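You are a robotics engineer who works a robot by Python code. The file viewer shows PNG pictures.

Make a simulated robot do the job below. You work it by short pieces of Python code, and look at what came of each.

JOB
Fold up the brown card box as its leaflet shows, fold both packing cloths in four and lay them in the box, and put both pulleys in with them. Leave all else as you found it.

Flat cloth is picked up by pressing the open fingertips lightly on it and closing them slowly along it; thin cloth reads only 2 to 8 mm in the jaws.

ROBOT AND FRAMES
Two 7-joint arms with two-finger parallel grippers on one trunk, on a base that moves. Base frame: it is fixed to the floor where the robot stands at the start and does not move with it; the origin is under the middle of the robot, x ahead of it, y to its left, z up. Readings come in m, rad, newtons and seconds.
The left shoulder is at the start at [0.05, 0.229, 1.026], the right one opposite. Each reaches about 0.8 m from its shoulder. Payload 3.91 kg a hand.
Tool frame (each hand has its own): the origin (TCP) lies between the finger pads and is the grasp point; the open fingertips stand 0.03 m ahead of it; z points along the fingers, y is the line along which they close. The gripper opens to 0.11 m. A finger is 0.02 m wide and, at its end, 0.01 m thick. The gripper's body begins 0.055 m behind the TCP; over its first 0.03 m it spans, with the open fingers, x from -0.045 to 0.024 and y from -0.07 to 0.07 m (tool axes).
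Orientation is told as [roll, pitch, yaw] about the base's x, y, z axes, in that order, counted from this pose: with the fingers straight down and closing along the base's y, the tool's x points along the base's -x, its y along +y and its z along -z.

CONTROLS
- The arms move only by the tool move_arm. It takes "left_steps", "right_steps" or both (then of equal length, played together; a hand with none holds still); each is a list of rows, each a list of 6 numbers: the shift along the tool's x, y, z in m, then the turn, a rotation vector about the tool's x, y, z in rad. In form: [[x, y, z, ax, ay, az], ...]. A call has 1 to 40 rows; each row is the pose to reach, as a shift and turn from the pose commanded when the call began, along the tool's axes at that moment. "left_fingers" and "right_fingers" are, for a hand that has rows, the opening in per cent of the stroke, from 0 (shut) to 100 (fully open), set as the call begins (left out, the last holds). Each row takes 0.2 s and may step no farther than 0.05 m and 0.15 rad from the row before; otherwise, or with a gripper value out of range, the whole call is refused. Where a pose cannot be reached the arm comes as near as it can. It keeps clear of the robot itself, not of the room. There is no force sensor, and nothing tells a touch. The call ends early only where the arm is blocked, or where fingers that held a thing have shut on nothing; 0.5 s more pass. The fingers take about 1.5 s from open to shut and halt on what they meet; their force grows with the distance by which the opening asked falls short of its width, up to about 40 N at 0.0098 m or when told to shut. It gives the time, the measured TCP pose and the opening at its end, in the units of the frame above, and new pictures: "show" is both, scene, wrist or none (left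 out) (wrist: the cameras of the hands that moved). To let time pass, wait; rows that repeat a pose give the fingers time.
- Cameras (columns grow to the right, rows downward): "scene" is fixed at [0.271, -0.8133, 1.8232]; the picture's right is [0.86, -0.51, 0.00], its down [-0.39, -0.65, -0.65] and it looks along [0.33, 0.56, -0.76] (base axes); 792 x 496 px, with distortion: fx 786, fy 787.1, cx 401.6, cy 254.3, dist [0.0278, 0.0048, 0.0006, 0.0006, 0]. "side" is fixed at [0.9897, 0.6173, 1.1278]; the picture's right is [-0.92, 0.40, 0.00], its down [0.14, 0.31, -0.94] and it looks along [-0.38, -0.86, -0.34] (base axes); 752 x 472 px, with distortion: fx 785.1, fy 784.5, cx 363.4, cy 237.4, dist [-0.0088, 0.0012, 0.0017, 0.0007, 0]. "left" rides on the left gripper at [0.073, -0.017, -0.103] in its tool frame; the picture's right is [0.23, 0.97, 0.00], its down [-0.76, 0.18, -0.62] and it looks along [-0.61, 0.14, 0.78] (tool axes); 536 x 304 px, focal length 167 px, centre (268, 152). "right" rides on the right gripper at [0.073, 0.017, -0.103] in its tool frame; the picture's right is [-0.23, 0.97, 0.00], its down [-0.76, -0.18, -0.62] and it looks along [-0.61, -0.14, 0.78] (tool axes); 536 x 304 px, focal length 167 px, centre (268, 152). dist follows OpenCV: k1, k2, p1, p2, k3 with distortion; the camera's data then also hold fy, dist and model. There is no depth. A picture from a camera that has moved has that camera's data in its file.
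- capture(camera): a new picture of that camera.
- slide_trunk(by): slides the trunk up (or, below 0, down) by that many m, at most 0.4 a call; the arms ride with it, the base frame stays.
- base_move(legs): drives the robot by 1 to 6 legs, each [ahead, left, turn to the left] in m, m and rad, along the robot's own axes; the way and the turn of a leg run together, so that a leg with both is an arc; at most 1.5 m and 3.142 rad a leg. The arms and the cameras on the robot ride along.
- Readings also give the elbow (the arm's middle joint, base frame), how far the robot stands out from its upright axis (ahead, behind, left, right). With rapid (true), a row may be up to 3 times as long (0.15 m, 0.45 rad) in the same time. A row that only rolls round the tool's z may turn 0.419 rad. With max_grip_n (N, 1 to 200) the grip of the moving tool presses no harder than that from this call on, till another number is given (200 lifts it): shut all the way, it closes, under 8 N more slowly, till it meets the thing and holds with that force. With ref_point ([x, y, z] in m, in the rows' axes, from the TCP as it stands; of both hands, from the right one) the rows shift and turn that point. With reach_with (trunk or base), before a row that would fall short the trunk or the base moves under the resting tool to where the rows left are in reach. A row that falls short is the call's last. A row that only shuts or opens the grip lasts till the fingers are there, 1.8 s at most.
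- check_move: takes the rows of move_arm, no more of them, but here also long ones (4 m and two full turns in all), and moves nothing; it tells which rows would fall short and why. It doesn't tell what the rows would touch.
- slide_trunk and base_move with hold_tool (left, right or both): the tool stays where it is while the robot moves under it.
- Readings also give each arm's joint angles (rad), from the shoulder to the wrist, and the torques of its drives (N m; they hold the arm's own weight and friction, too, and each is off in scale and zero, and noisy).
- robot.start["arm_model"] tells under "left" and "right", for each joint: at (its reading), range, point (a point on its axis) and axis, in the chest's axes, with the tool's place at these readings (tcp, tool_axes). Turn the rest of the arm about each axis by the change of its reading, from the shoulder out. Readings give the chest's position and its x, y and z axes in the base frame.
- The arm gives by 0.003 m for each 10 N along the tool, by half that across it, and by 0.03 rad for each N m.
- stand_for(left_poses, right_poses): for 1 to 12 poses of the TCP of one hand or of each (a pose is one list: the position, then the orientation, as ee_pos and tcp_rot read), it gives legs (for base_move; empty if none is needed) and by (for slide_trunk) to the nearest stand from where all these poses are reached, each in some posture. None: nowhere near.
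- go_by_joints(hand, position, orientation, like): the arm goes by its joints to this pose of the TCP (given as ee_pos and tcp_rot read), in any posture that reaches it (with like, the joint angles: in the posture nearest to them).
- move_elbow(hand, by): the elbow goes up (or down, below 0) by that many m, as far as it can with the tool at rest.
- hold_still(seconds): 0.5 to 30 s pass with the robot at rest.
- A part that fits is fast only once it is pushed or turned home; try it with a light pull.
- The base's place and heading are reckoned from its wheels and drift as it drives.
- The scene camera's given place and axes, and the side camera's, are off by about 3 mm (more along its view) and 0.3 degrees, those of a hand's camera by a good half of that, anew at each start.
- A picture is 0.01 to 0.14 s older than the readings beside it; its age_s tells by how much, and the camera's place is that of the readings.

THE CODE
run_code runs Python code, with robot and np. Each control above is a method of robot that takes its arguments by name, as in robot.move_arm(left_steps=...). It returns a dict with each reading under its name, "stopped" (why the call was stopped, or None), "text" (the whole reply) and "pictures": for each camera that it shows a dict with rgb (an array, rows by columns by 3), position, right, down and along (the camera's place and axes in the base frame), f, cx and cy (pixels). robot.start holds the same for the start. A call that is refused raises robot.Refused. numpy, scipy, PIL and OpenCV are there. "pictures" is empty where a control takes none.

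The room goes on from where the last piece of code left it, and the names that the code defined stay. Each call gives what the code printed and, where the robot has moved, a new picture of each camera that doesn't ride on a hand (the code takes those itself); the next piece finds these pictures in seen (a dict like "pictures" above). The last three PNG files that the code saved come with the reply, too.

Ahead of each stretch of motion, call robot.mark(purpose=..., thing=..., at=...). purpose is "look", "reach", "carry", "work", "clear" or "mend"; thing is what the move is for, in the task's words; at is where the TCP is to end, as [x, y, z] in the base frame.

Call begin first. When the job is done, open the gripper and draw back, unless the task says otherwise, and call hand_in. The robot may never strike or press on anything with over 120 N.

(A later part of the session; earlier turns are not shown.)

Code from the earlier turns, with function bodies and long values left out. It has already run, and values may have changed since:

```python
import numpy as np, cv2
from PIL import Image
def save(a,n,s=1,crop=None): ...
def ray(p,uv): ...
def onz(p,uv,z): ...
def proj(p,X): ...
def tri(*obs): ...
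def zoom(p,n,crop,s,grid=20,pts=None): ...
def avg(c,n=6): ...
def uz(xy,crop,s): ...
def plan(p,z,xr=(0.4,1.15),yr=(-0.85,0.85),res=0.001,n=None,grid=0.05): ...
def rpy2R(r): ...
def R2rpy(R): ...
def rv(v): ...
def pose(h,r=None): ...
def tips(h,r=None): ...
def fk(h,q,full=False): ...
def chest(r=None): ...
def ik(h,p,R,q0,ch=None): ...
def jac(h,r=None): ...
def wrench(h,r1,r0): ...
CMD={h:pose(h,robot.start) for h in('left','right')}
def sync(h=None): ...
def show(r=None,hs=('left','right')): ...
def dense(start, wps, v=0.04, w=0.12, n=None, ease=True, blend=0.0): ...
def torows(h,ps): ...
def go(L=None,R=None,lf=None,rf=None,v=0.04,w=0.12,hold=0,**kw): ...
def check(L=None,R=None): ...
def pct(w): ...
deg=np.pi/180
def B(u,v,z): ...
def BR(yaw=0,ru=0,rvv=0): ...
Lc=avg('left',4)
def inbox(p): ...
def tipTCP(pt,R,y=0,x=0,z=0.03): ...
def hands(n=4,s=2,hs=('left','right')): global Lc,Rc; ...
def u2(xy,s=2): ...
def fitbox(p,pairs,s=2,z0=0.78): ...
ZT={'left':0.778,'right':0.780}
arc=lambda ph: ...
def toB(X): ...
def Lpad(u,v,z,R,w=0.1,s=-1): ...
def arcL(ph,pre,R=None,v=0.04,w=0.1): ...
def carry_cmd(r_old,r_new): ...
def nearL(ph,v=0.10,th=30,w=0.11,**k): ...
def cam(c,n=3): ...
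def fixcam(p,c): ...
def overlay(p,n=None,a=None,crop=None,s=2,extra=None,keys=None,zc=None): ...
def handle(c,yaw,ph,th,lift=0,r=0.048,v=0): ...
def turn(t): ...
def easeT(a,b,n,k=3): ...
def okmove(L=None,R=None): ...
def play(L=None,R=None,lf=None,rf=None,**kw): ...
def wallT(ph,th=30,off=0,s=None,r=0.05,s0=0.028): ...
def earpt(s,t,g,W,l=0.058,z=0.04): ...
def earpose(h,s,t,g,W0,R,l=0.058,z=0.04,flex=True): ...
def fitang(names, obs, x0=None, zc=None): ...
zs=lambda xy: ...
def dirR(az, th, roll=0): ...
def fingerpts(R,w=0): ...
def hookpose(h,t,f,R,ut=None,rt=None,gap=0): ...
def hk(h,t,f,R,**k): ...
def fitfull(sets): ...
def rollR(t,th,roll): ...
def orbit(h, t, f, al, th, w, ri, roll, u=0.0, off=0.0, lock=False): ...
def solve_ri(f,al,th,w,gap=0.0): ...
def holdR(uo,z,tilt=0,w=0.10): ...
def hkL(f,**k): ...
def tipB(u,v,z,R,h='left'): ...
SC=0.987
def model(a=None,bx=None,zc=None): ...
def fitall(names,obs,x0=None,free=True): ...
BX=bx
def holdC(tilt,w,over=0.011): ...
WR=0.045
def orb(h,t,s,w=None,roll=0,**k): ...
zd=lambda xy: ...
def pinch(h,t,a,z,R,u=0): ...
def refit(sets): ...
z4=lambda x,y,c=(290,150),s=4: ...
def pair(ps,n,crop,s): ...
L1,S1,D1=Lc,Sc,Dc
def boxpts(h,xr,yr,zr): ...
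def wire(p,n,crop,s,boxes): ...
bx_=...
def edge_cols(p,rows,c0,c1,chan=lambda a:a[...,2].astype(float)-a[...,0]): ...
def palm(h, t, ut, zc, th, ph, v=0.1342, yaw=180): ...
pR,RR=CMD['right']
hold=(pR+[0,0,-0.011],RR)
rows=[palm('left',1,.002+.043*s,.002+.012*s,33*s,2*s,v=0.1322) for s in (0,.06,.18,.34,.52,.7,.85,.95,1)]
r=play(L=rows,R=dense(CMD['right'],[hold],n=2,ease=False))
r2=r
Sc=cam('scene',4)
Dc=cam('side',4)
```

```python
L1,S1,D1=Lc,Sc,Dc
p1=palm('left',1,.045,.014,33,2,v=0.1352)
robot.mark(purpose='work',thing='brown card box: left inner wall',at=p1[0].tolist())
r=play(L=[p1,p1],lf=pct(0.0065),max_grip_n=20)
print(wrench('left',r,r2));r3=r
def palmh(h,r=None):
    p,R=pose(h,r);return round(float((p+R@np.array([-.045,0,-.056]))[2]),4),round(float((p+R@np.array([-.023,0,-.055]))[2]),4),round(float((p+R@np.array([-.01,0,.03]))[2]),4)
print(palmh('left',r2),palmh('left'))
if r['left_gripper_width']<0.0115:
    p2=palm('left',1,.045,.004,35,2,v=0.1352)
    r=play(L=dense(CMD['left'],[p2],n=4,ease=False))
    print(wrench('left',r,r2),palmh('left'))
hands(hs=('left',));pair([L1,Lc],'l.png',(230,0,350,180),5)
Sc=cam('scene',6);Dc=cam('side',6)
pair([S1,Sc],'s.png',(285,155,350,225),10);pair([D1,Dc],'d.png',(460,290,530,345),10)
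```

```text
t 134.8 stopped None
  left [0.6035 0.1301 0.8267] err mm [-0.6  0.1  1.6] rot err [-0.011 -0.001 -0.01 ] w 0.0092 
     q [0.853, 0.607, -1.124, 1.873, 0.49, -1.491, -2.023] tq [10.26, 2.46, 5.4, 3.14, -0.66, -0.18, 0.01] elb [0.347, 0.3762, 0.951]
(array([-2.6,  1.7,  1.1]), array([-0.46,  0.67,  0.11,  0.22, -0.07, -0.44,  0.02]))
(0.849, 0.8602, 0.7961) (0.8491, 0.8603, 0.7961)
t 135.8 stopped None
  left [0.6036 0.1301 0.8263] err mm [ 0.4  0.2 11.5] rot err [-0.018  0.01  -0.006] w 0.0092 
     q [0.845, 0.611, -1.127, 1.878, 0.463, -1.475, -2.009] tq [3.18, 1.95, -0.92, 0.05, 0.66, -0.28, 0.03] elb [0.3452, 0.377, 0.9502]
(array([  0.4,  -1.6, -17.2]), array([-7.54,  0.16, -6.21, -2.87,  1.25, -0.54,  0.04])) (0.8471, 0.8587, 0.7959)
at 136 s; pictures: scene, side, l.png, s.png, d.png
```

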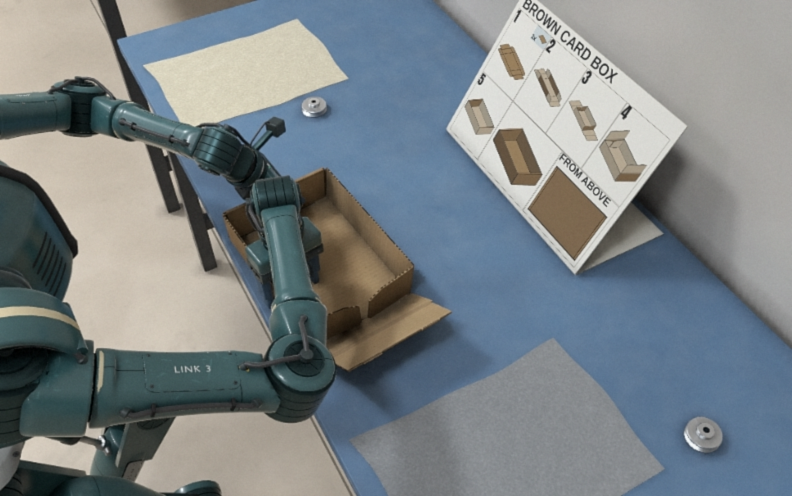

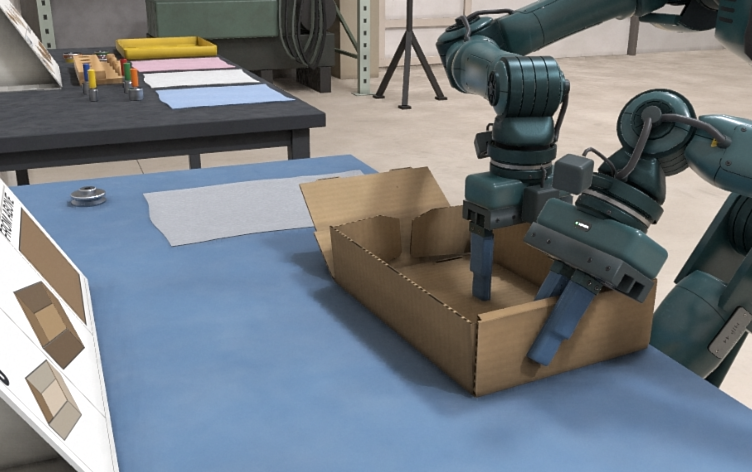

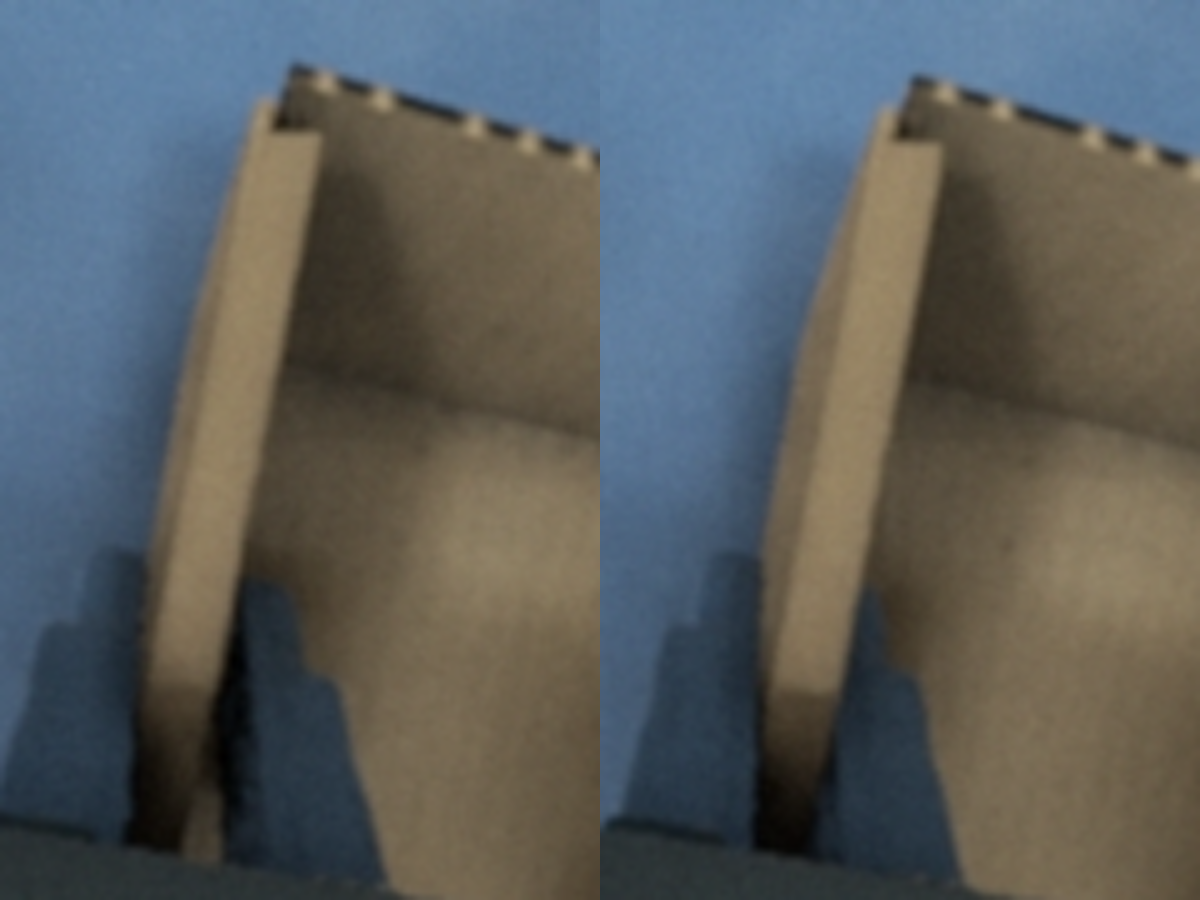

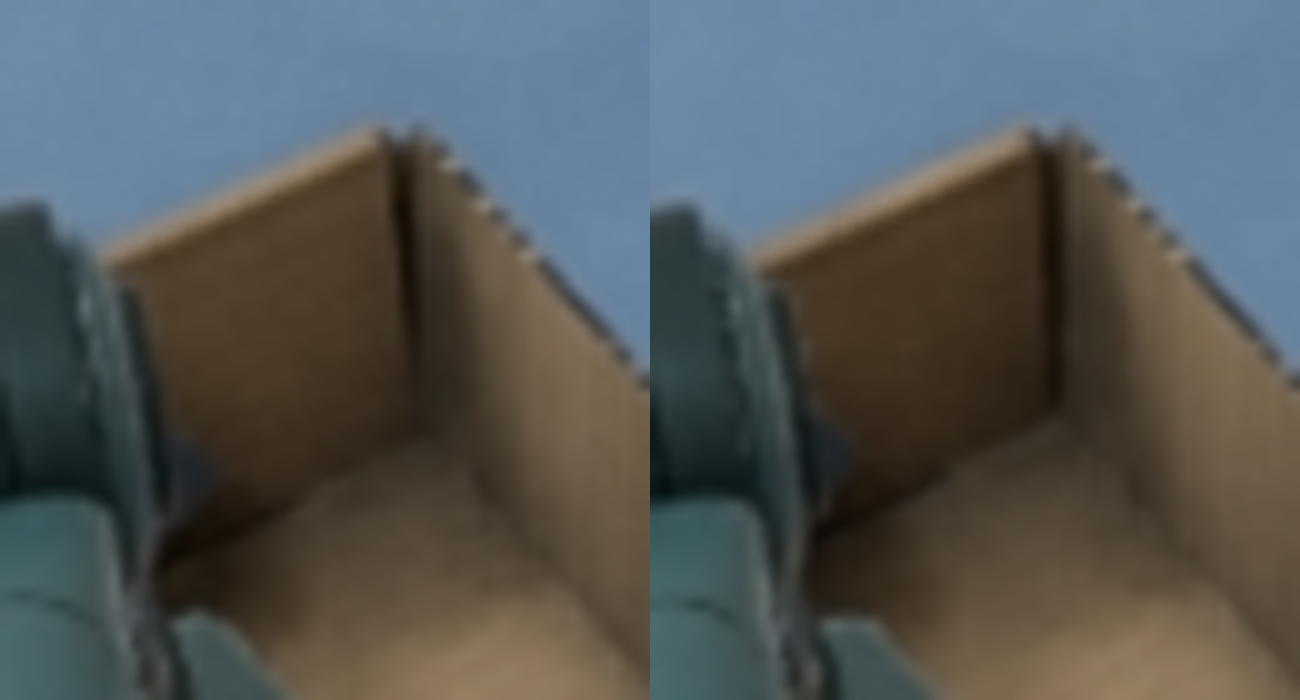

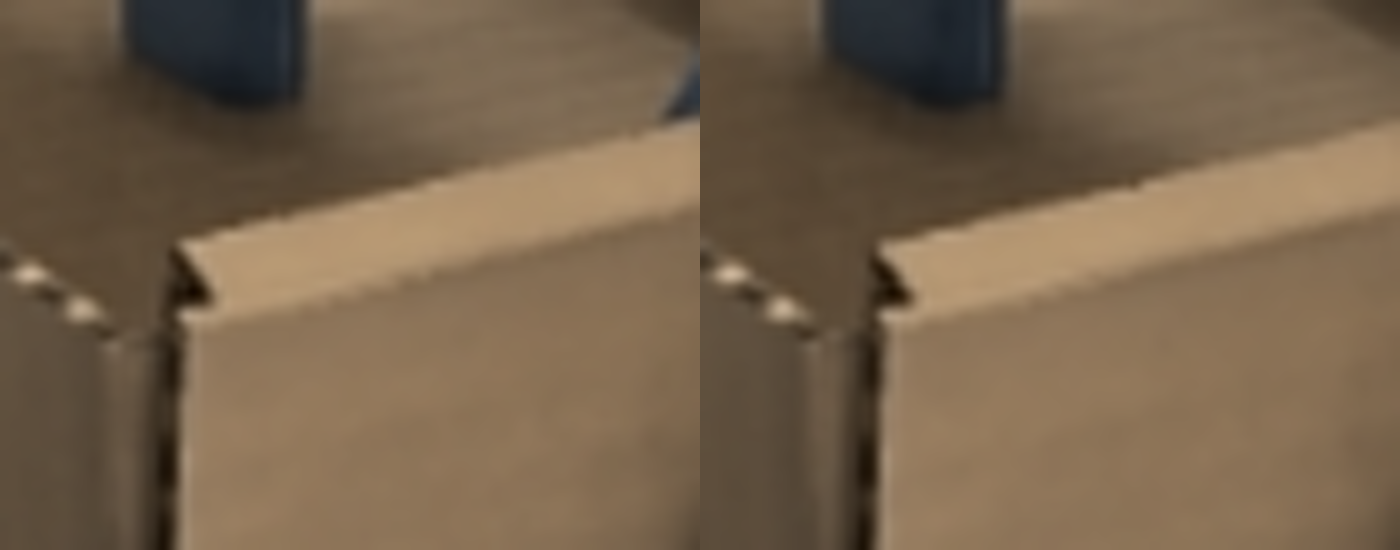

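```python
p2=palm('left',1,.045,-.002,39.5,2,v=0.1352)
robot.mark(purpose='work',thing='brown card box: left inner wall',at=p2[0].tolist())
r=play(L=dense(CMD['left'],[p2],n=4,ease=False))
print(wrench('left',r,r2),palmh('left'))
hands(hs=('left',));pair([L1,Lc],'l.png',(230,0,350,180),5)
Sc=cam('scene',6);Dc=cam('side',6)
pair([S1,Sc],'s.png',(215,155,350,245),6);pair([D1,Dc],'d.png',(460,290,530,345),10)
```

```text
t 137.3 stopped None
  left [0.6044 0.1298 0.8254] err mm [ 3.  -0.1 17.4] rot err [-0.02   0.049 -0.003] w 0.0092 
     q [0.834, 0.616, -1.138, 1.89, 0.414, -1.457, -1.99] tq [-2.93, 1.08, -6.28, 0.48, 1.91, -0.59, -0.06] elb [0.3419, 0.3777, 0.948]
(array([ -7.5,  -3.6, -25.7]), array([-13.65,  -0.71, -11.57,  -2.44,   2.5 ,  -0.85,  -0.05])) (0.8435, 0.8558, 0.7954)
at 137 s; pictures: scene, side, l.png, s.png, d.png
```

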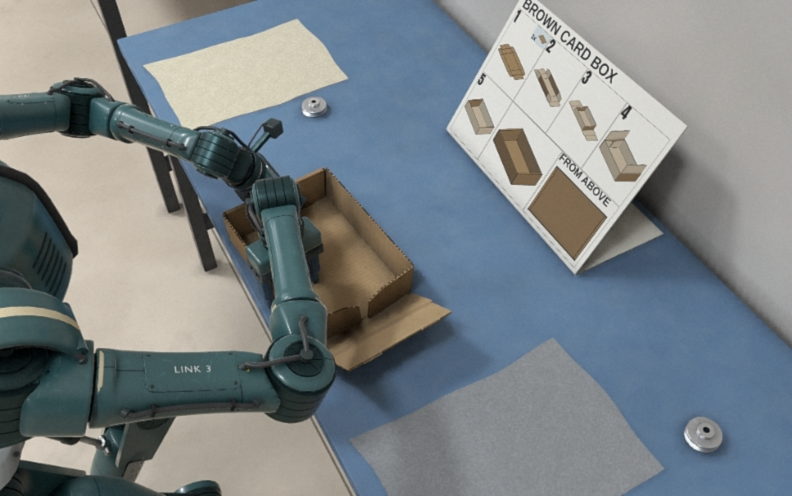

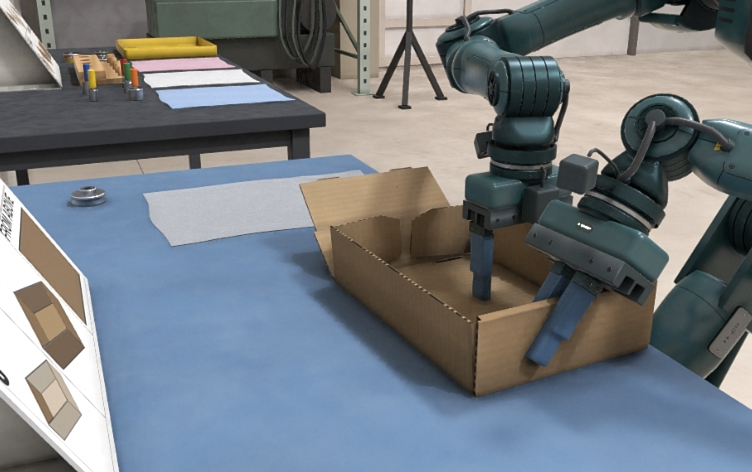

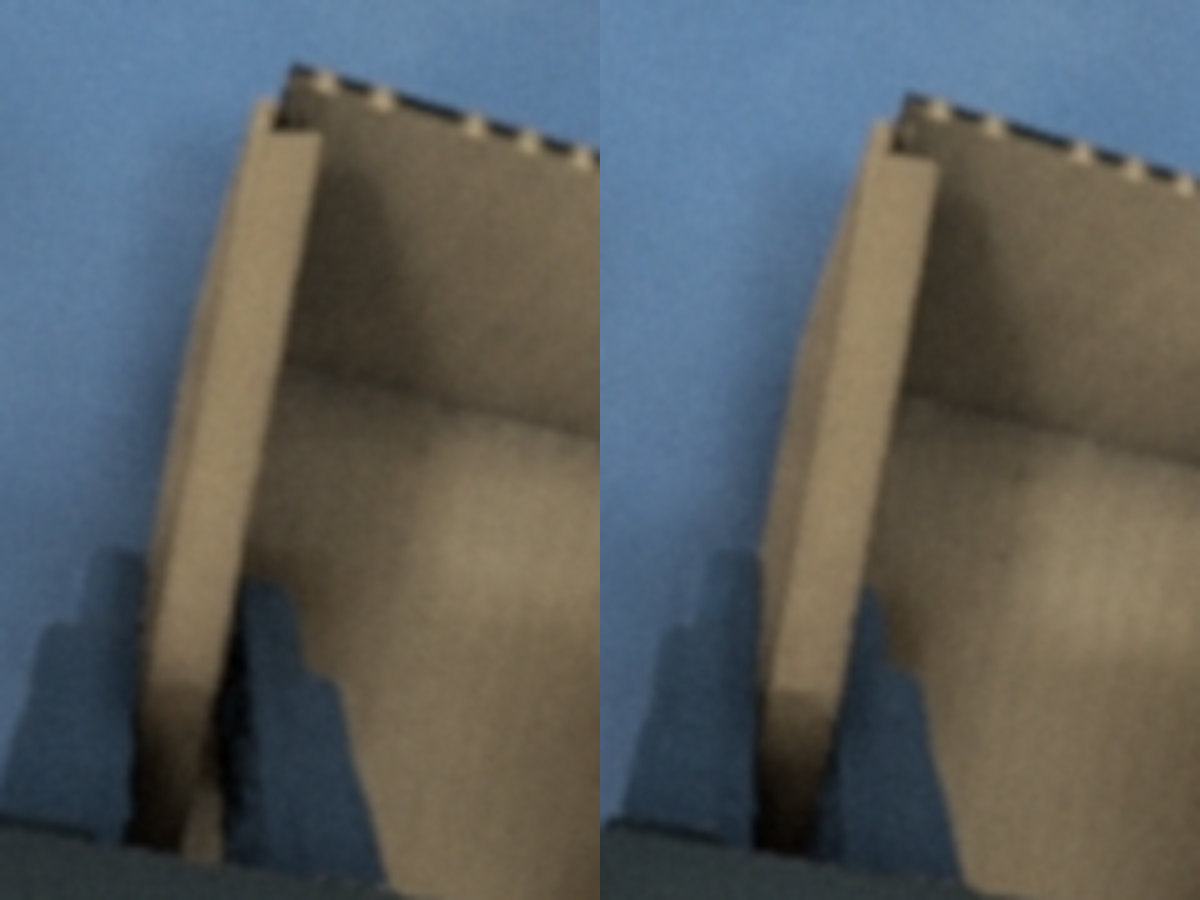

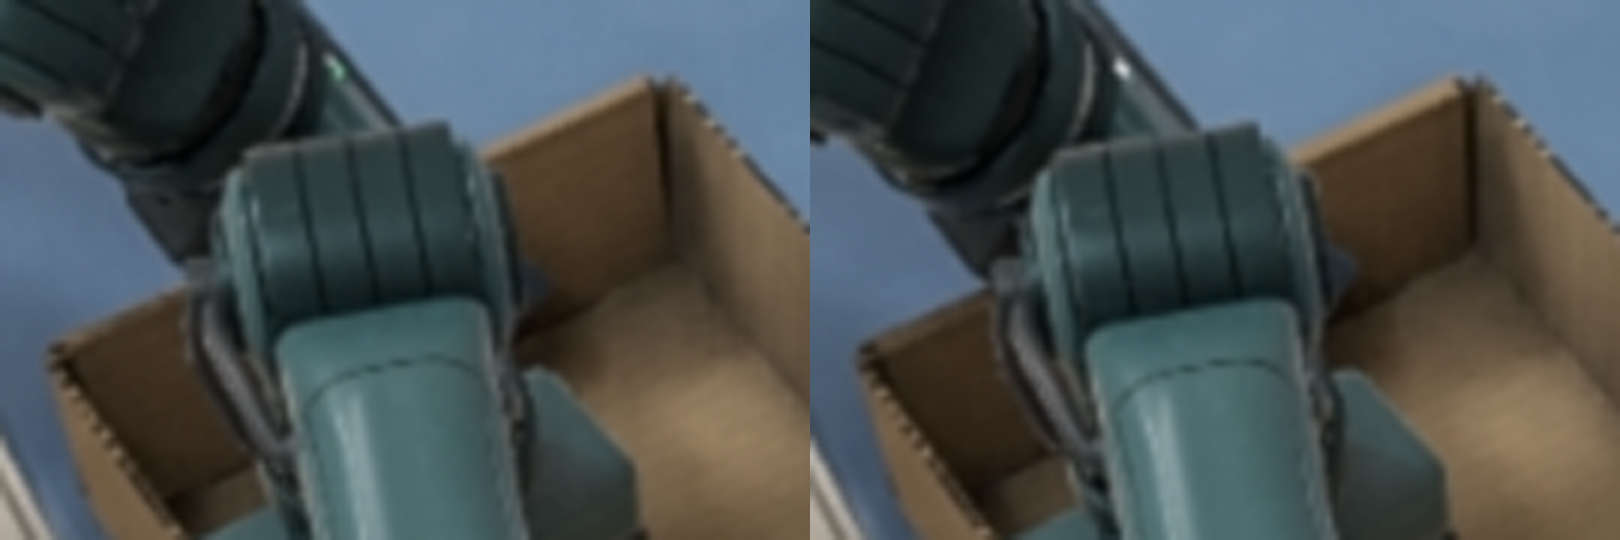

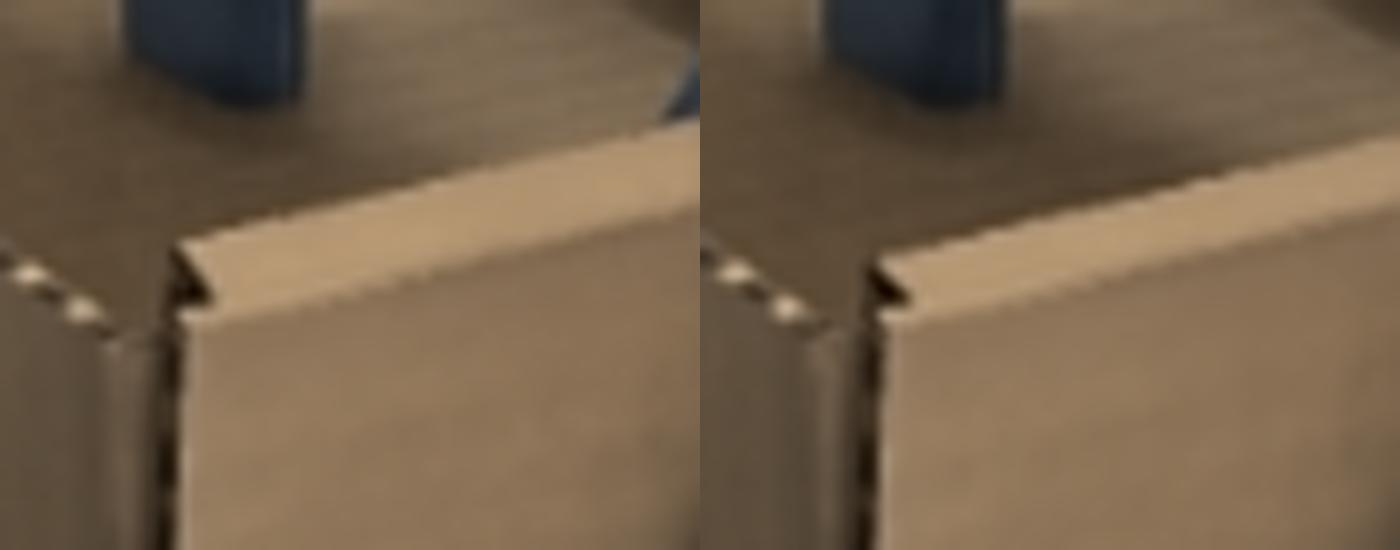

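```python
L2,S2,D2=Lc,Sc,Dc
p2=palm('left',1,.045,-.008,42,2,v=0.1352)
robot.mark(purpose='work',thing='brown card box: left inner wall',at=p2[0].tolist())
r=play(L=dense(CMD['left'],[p2],n=3,ease=False))
print(wrench('left',r,r2),palmh('left'))
hands(hs=('left',));pair([L2,Lc],'l.png',(230,0,350,180),5)
Sc=cam('scene',6);Dc=cam('side',6)
pair([S2,Sc],'s.png',(215,155,350,245),6);pair([D1,D2,Dc],'d.png',(465,295,505,335),12)
```

```text
STOPPED t: 138.4
left_ee_pos: [0.6057, 0.13, 0.8259]
left_tcp_rot: [-0.018, 0.614, -3.087]
left_gripper_width: 0.0096
left_joint angles: [0.848, 0.614, -1.133, 1.885, 0.452, -1.468, -2.002]
left_joint torques: [8.79, 2.36, 3.66, 2.52, -0.65, 0.11, 0.02]
left_elbow: [0.3439, 0.377, 0.9491]
right_ee_pos: [0.5272, -0.0367, 0.8142]
right_tcp_rot: [-0.007, -0.003, 1.681]
right_gripper_width: 0.0755
right_joint angles: [1.162, 0.312, -1.422, 1.625, -1.962, 1.6, 2.745]
right_joint torques: [11.87, -1.44, 3.31, 2.38, 0.38, 0.28, -0.1]
right_elbow: [0.424, -0.3201, 1.001]
left joints allow a turn about the tool's z of: [1.92, -3.142]
trunk travel left (down, up): [-0.339, 0.164]
robot x, y, heading: [0.0964, -0.0189, 0.008]
stands out: [0.54, 0.3, 0.46, 0.36]
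chest position: [0.0933, -0.0176, 1.1175]
chest axes: [[1.0, 0.0072, 0.0009], [-0.0072, 1.0, 0.0001], [-0.0009, -0.0001, 1.0]]
stopped in row 3 (left hand): the arm was blocked; the commanded pose is now the measured one
(array([-1.4,  0.6, -3.3]), array([-1.93,  0.57, -1.63, -0.4 , -0.06, -0.15,  0.03])) (0.8457, 0.8576, 0.7956)
at 138 s; pictures: scene, side, l.png, s.png, d.png
```

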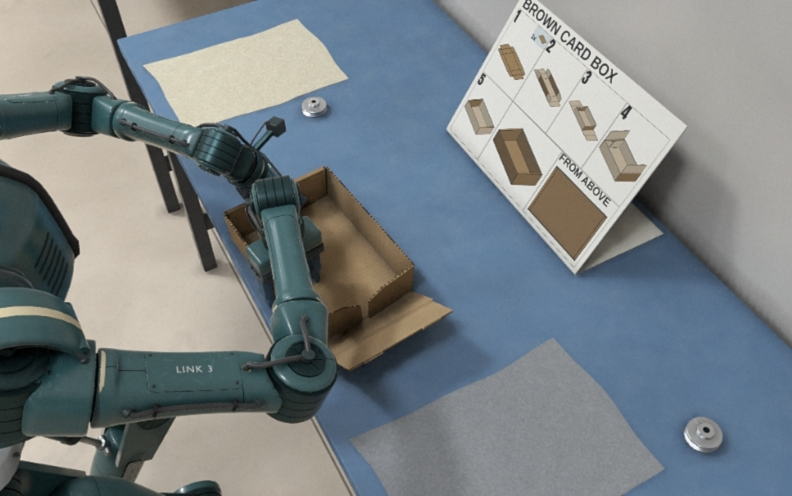

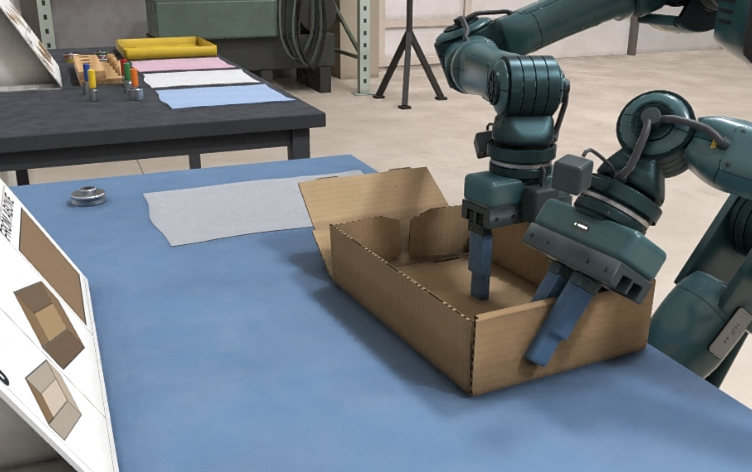

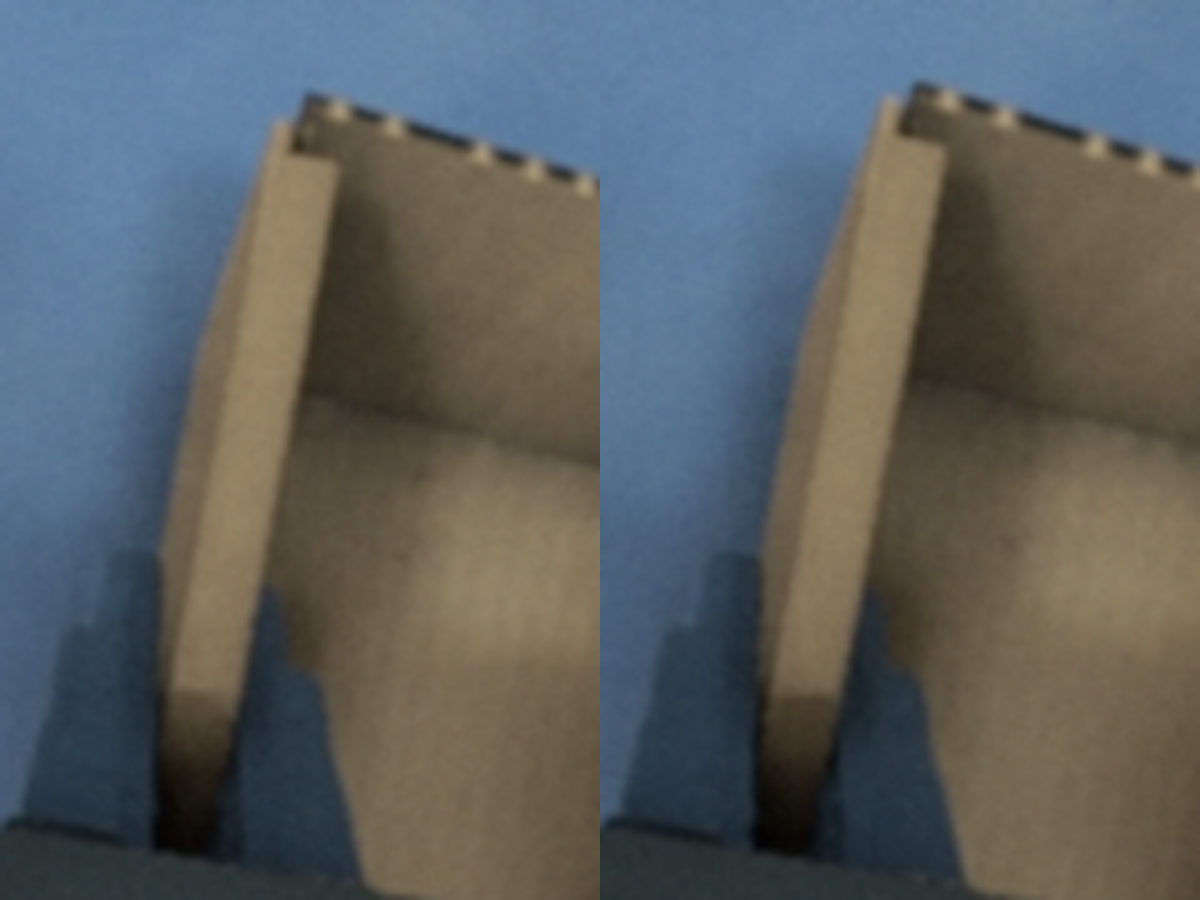

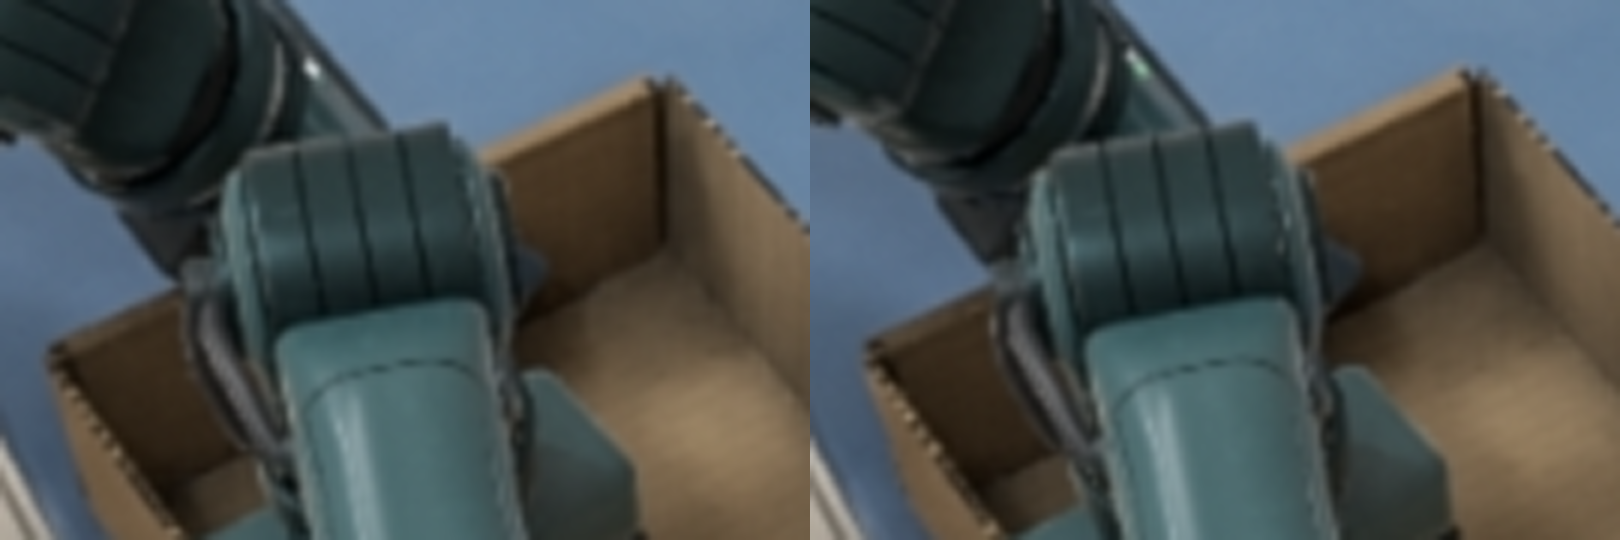

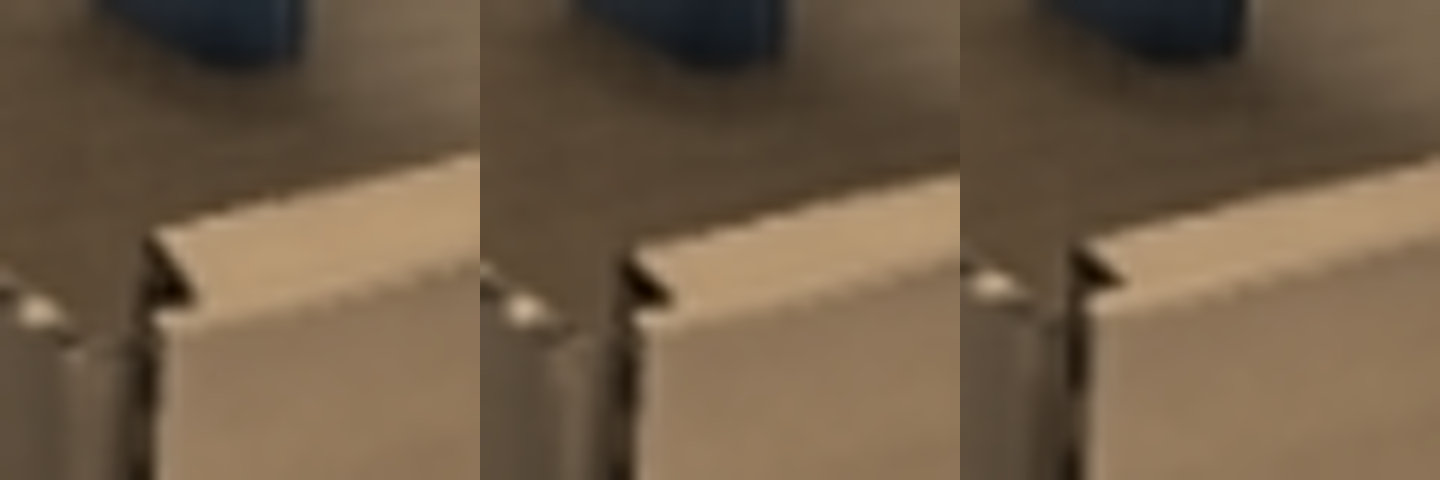

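```python
L2,S2,D2=Lc,Sc,Dc
sync()
p,R=CMD['left'];tg=(p+[0,0,0.012],R)
robot.mark(purpose='clear',thing='brown card box: left inner wall',at=tg[0].tolist())
r=play(L=[(p,R),(p+[0,0,0.004],R),tg],lf=pct(0.04))
hands(hs=('left',));pair([L2,Lc],'l.png',(230,0,350,180),5)
Sc=cam('scene',6);Dc=cam('side',6)
pair([S2,Sc],'s.png',(215,155,350,245),6);pair([D1,D2,Dc],'d.png',(465,295,505,335),12)
```

```text
t 140.5 stopped None
  left [0.6041 0.1299 0.8367] err mm [-1.6 -0.1 -1.2] rot err [ 0.002 -0.033  0.   ] w 0.0403 
     q [0.85, 0.627, -1.133, 1.922, 0.424, -1.478, -1.984] tq [10.25, 1.81, 5.06, 3.62, -0.55, 0.17, 0.02] elb [0.3441, 0.3799, 0.9522]
at 141 s; pictures: scene, side, l.png, s.png, d.png
```

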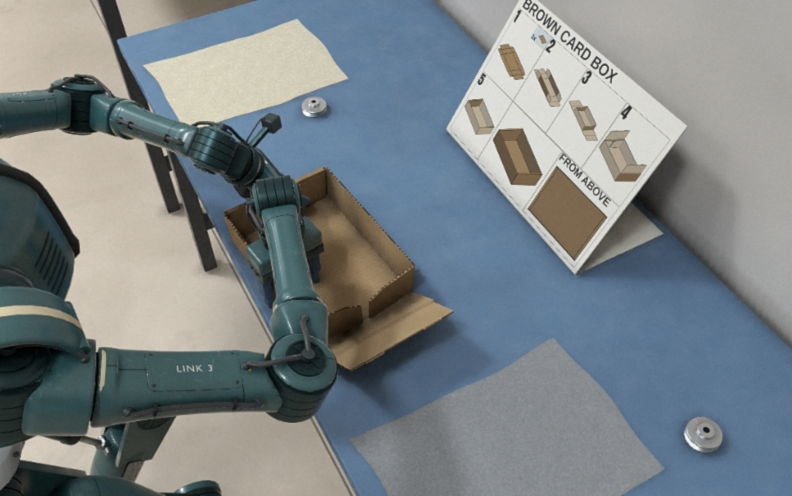

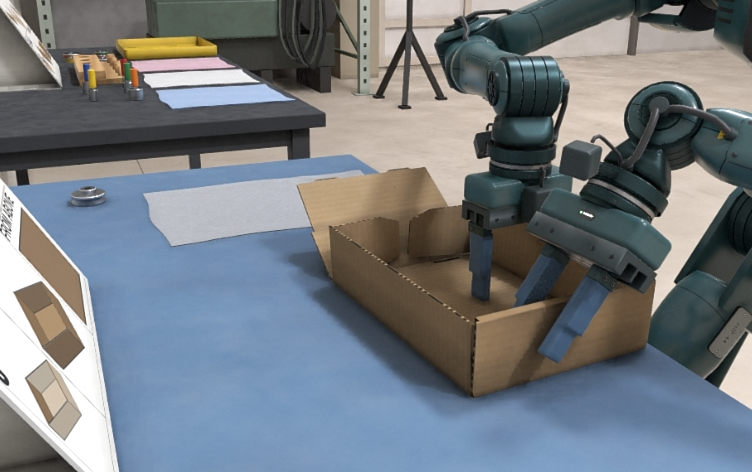

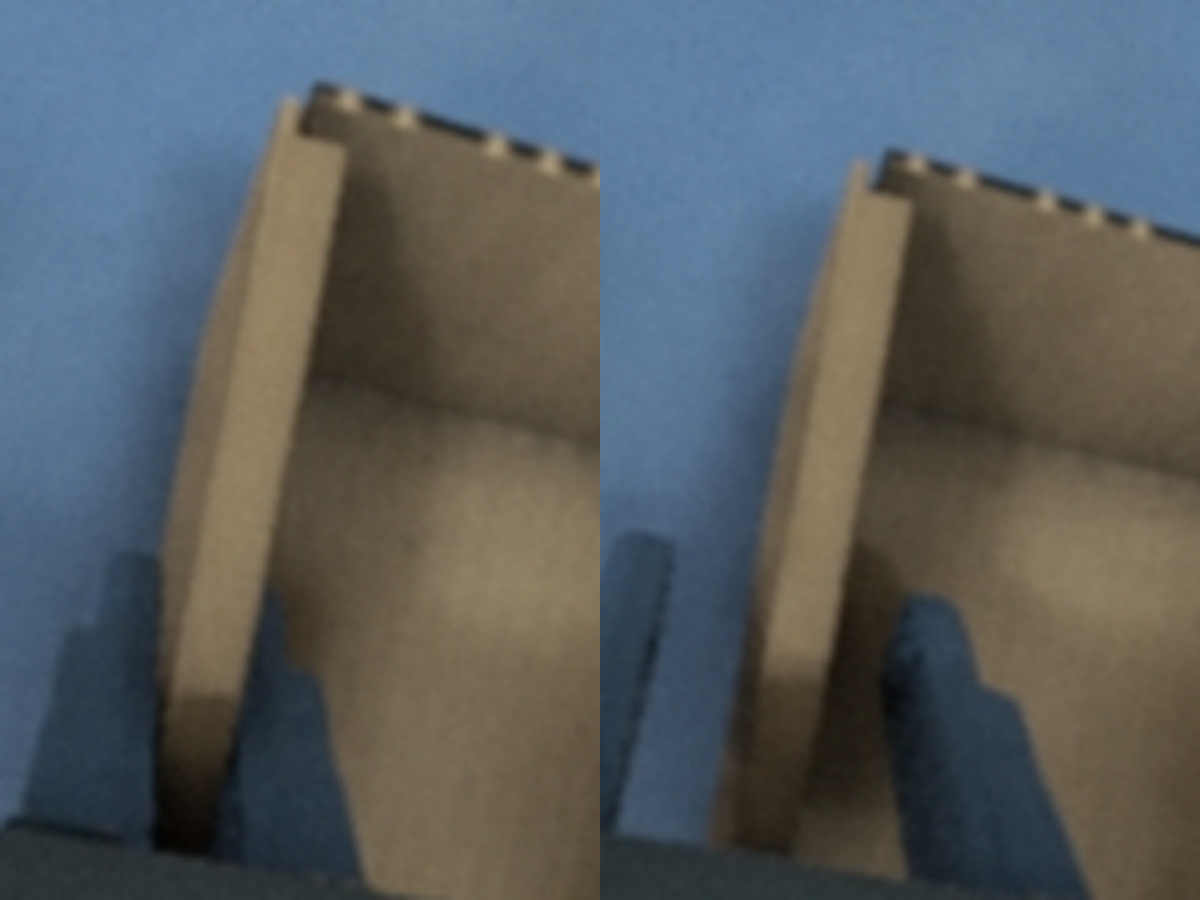

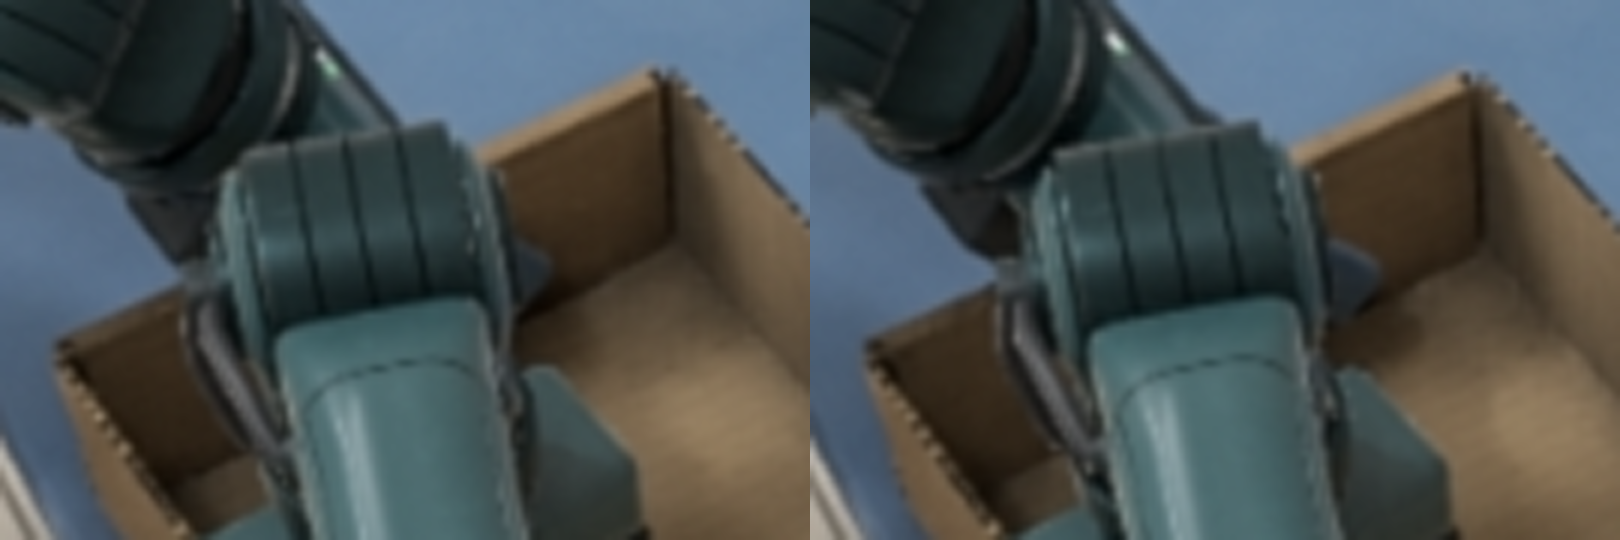

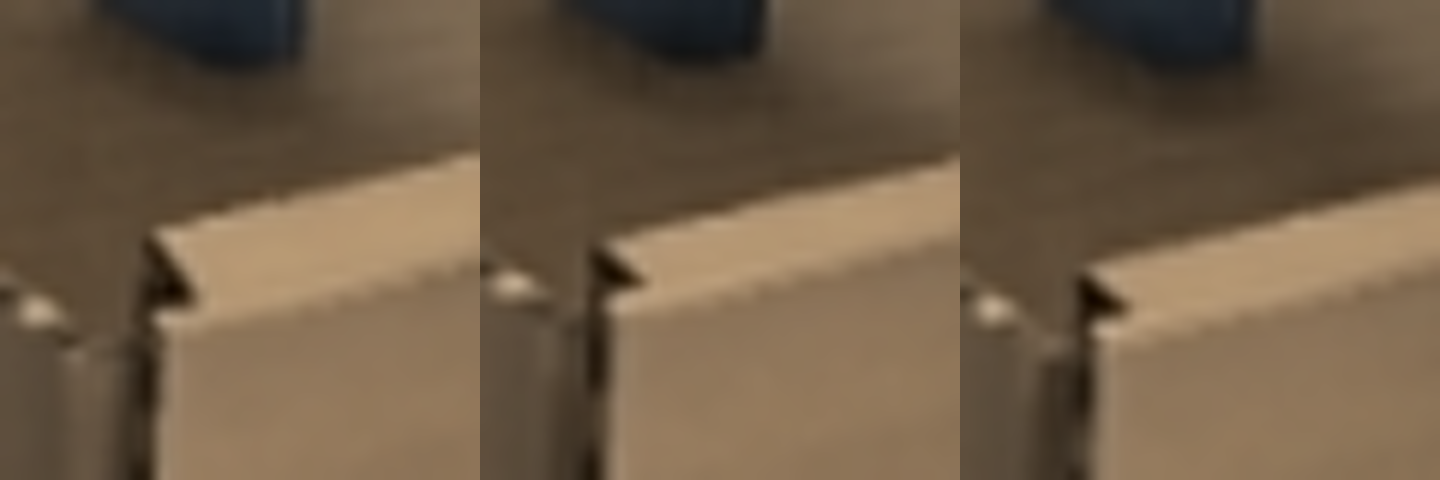

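```python
sync('left')
x=refit([(Dc,[((.098*SC,.139*SC+.001,.779),(473.0,397.0)),((-.098*SC,.139*SC+.001,.779),(644.5,347.5))])]) if 0 else None
zoom(Dc,'d.png',(280,150,680,420),4);zoom(Sc,'s.png',(200,150,470,390),5)
SEQ=[(37,0,55,.045),(47,12,55,.042),(58,26,55,.039),(68,40,55,.034)]+[(f,a,t,solve_ri(f,a,t,WR)) for f,a,t in [(79,52,52),(86,63,46),(88.5,76,37),(88.5,90,28),(88.5,100,22),(88.5,110,16),(88.5,119,11),(88.5,126,7),(88.5,133,3),(88,139,.5),(88,142,0)]]
for s in SEQ:
    o=orbit('right',-1,s[0],s[1],s[2],WR,s[3],180);print(np.round(s,4),toB(o[0][0]).round(4),'gap %.4f rO %.4f'%(o[1],o[2]))
```

```text
[3.7e+01 0.0e+00 5.5e+01 4.5e-02] [ 0.     -0.2755  0.8419] gap 0.0550 rO 0.1162
[4.7e+01 1.2e+01 5.5e+01 4.2e-02] [ 0.     -0.2525  0.8611] gap 0.0444 rO 0.1030
[5.8e+01 2.6e+01 5.5e+01 3.9e-02] [ 0.     -0.2232  0.8731] gap 0.0321 rO 0.0871
[6.8e+01 4.0e+01 5.5e+01 3.4e-02] [ 0.     -0.1964  0.8728] gap 0.0219 rO 0.0696
[7.90e+01 5.20e+01 5.20e+01 3.92e-02] [-0.     -0.1612  0.884 ] gap -0.0000 rO 0.0681
[8.60e+01 6.30e+01 4.60e+01 3.32e-02] [-0.     -0.1485  0.8764] gap 0.0000 rO 0.0583
[8.85e+01 7.60e+01 3.70e+01 3.30e-02] [ 0.     -0.14    0.8736] gap 0.0000 rO 0.0549
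[8.85e+01 9.00e+01 2.80e+01 3.48e-02] [-0.     -0.134   0.8708] gap 0.0000 rO 0.0525
[8.85e+01 1.00e+02 2.20e+01 3.66e-02] [ 0.     -0.1301  0.8675] gap -0.0000 rO 0.0501
[8.85e+01 1.10e+02 1.60e+01 3.93e-02] [ 0.     -0.1263  0.8632] gap -0.0000 rO 0.0470
[8.85e+01 1.19e+02 1.10e+01 4.27e-02] [-0.     -0.1232  0.8581] gap -0.0000 rO 0.0431
[8.85e+01 1.26e+02 7.00e+00 4.63e-02] [-0.     -0.1208  0.853 ] gap -0.0000 rO 0.0393
[8.85e+01 1.33e+02 3.00e+00 5.11e-02] [-0.     -0.1184  0.8467] gap -0.0000 rO 0.0344
[8.80e+01 1.39e+02 5.00e-01 5.67e-02] [-0.     -0.1172  0.8398] gap -0.0000 rO 0.0285
[8.80e+01 1.42e+02 0.00e+00 6.02e-02] [ 0.     -0.1168  0.8352] gap 0.0000 rO 0.0240
at 141 s; pictures: d.png, s.png
```

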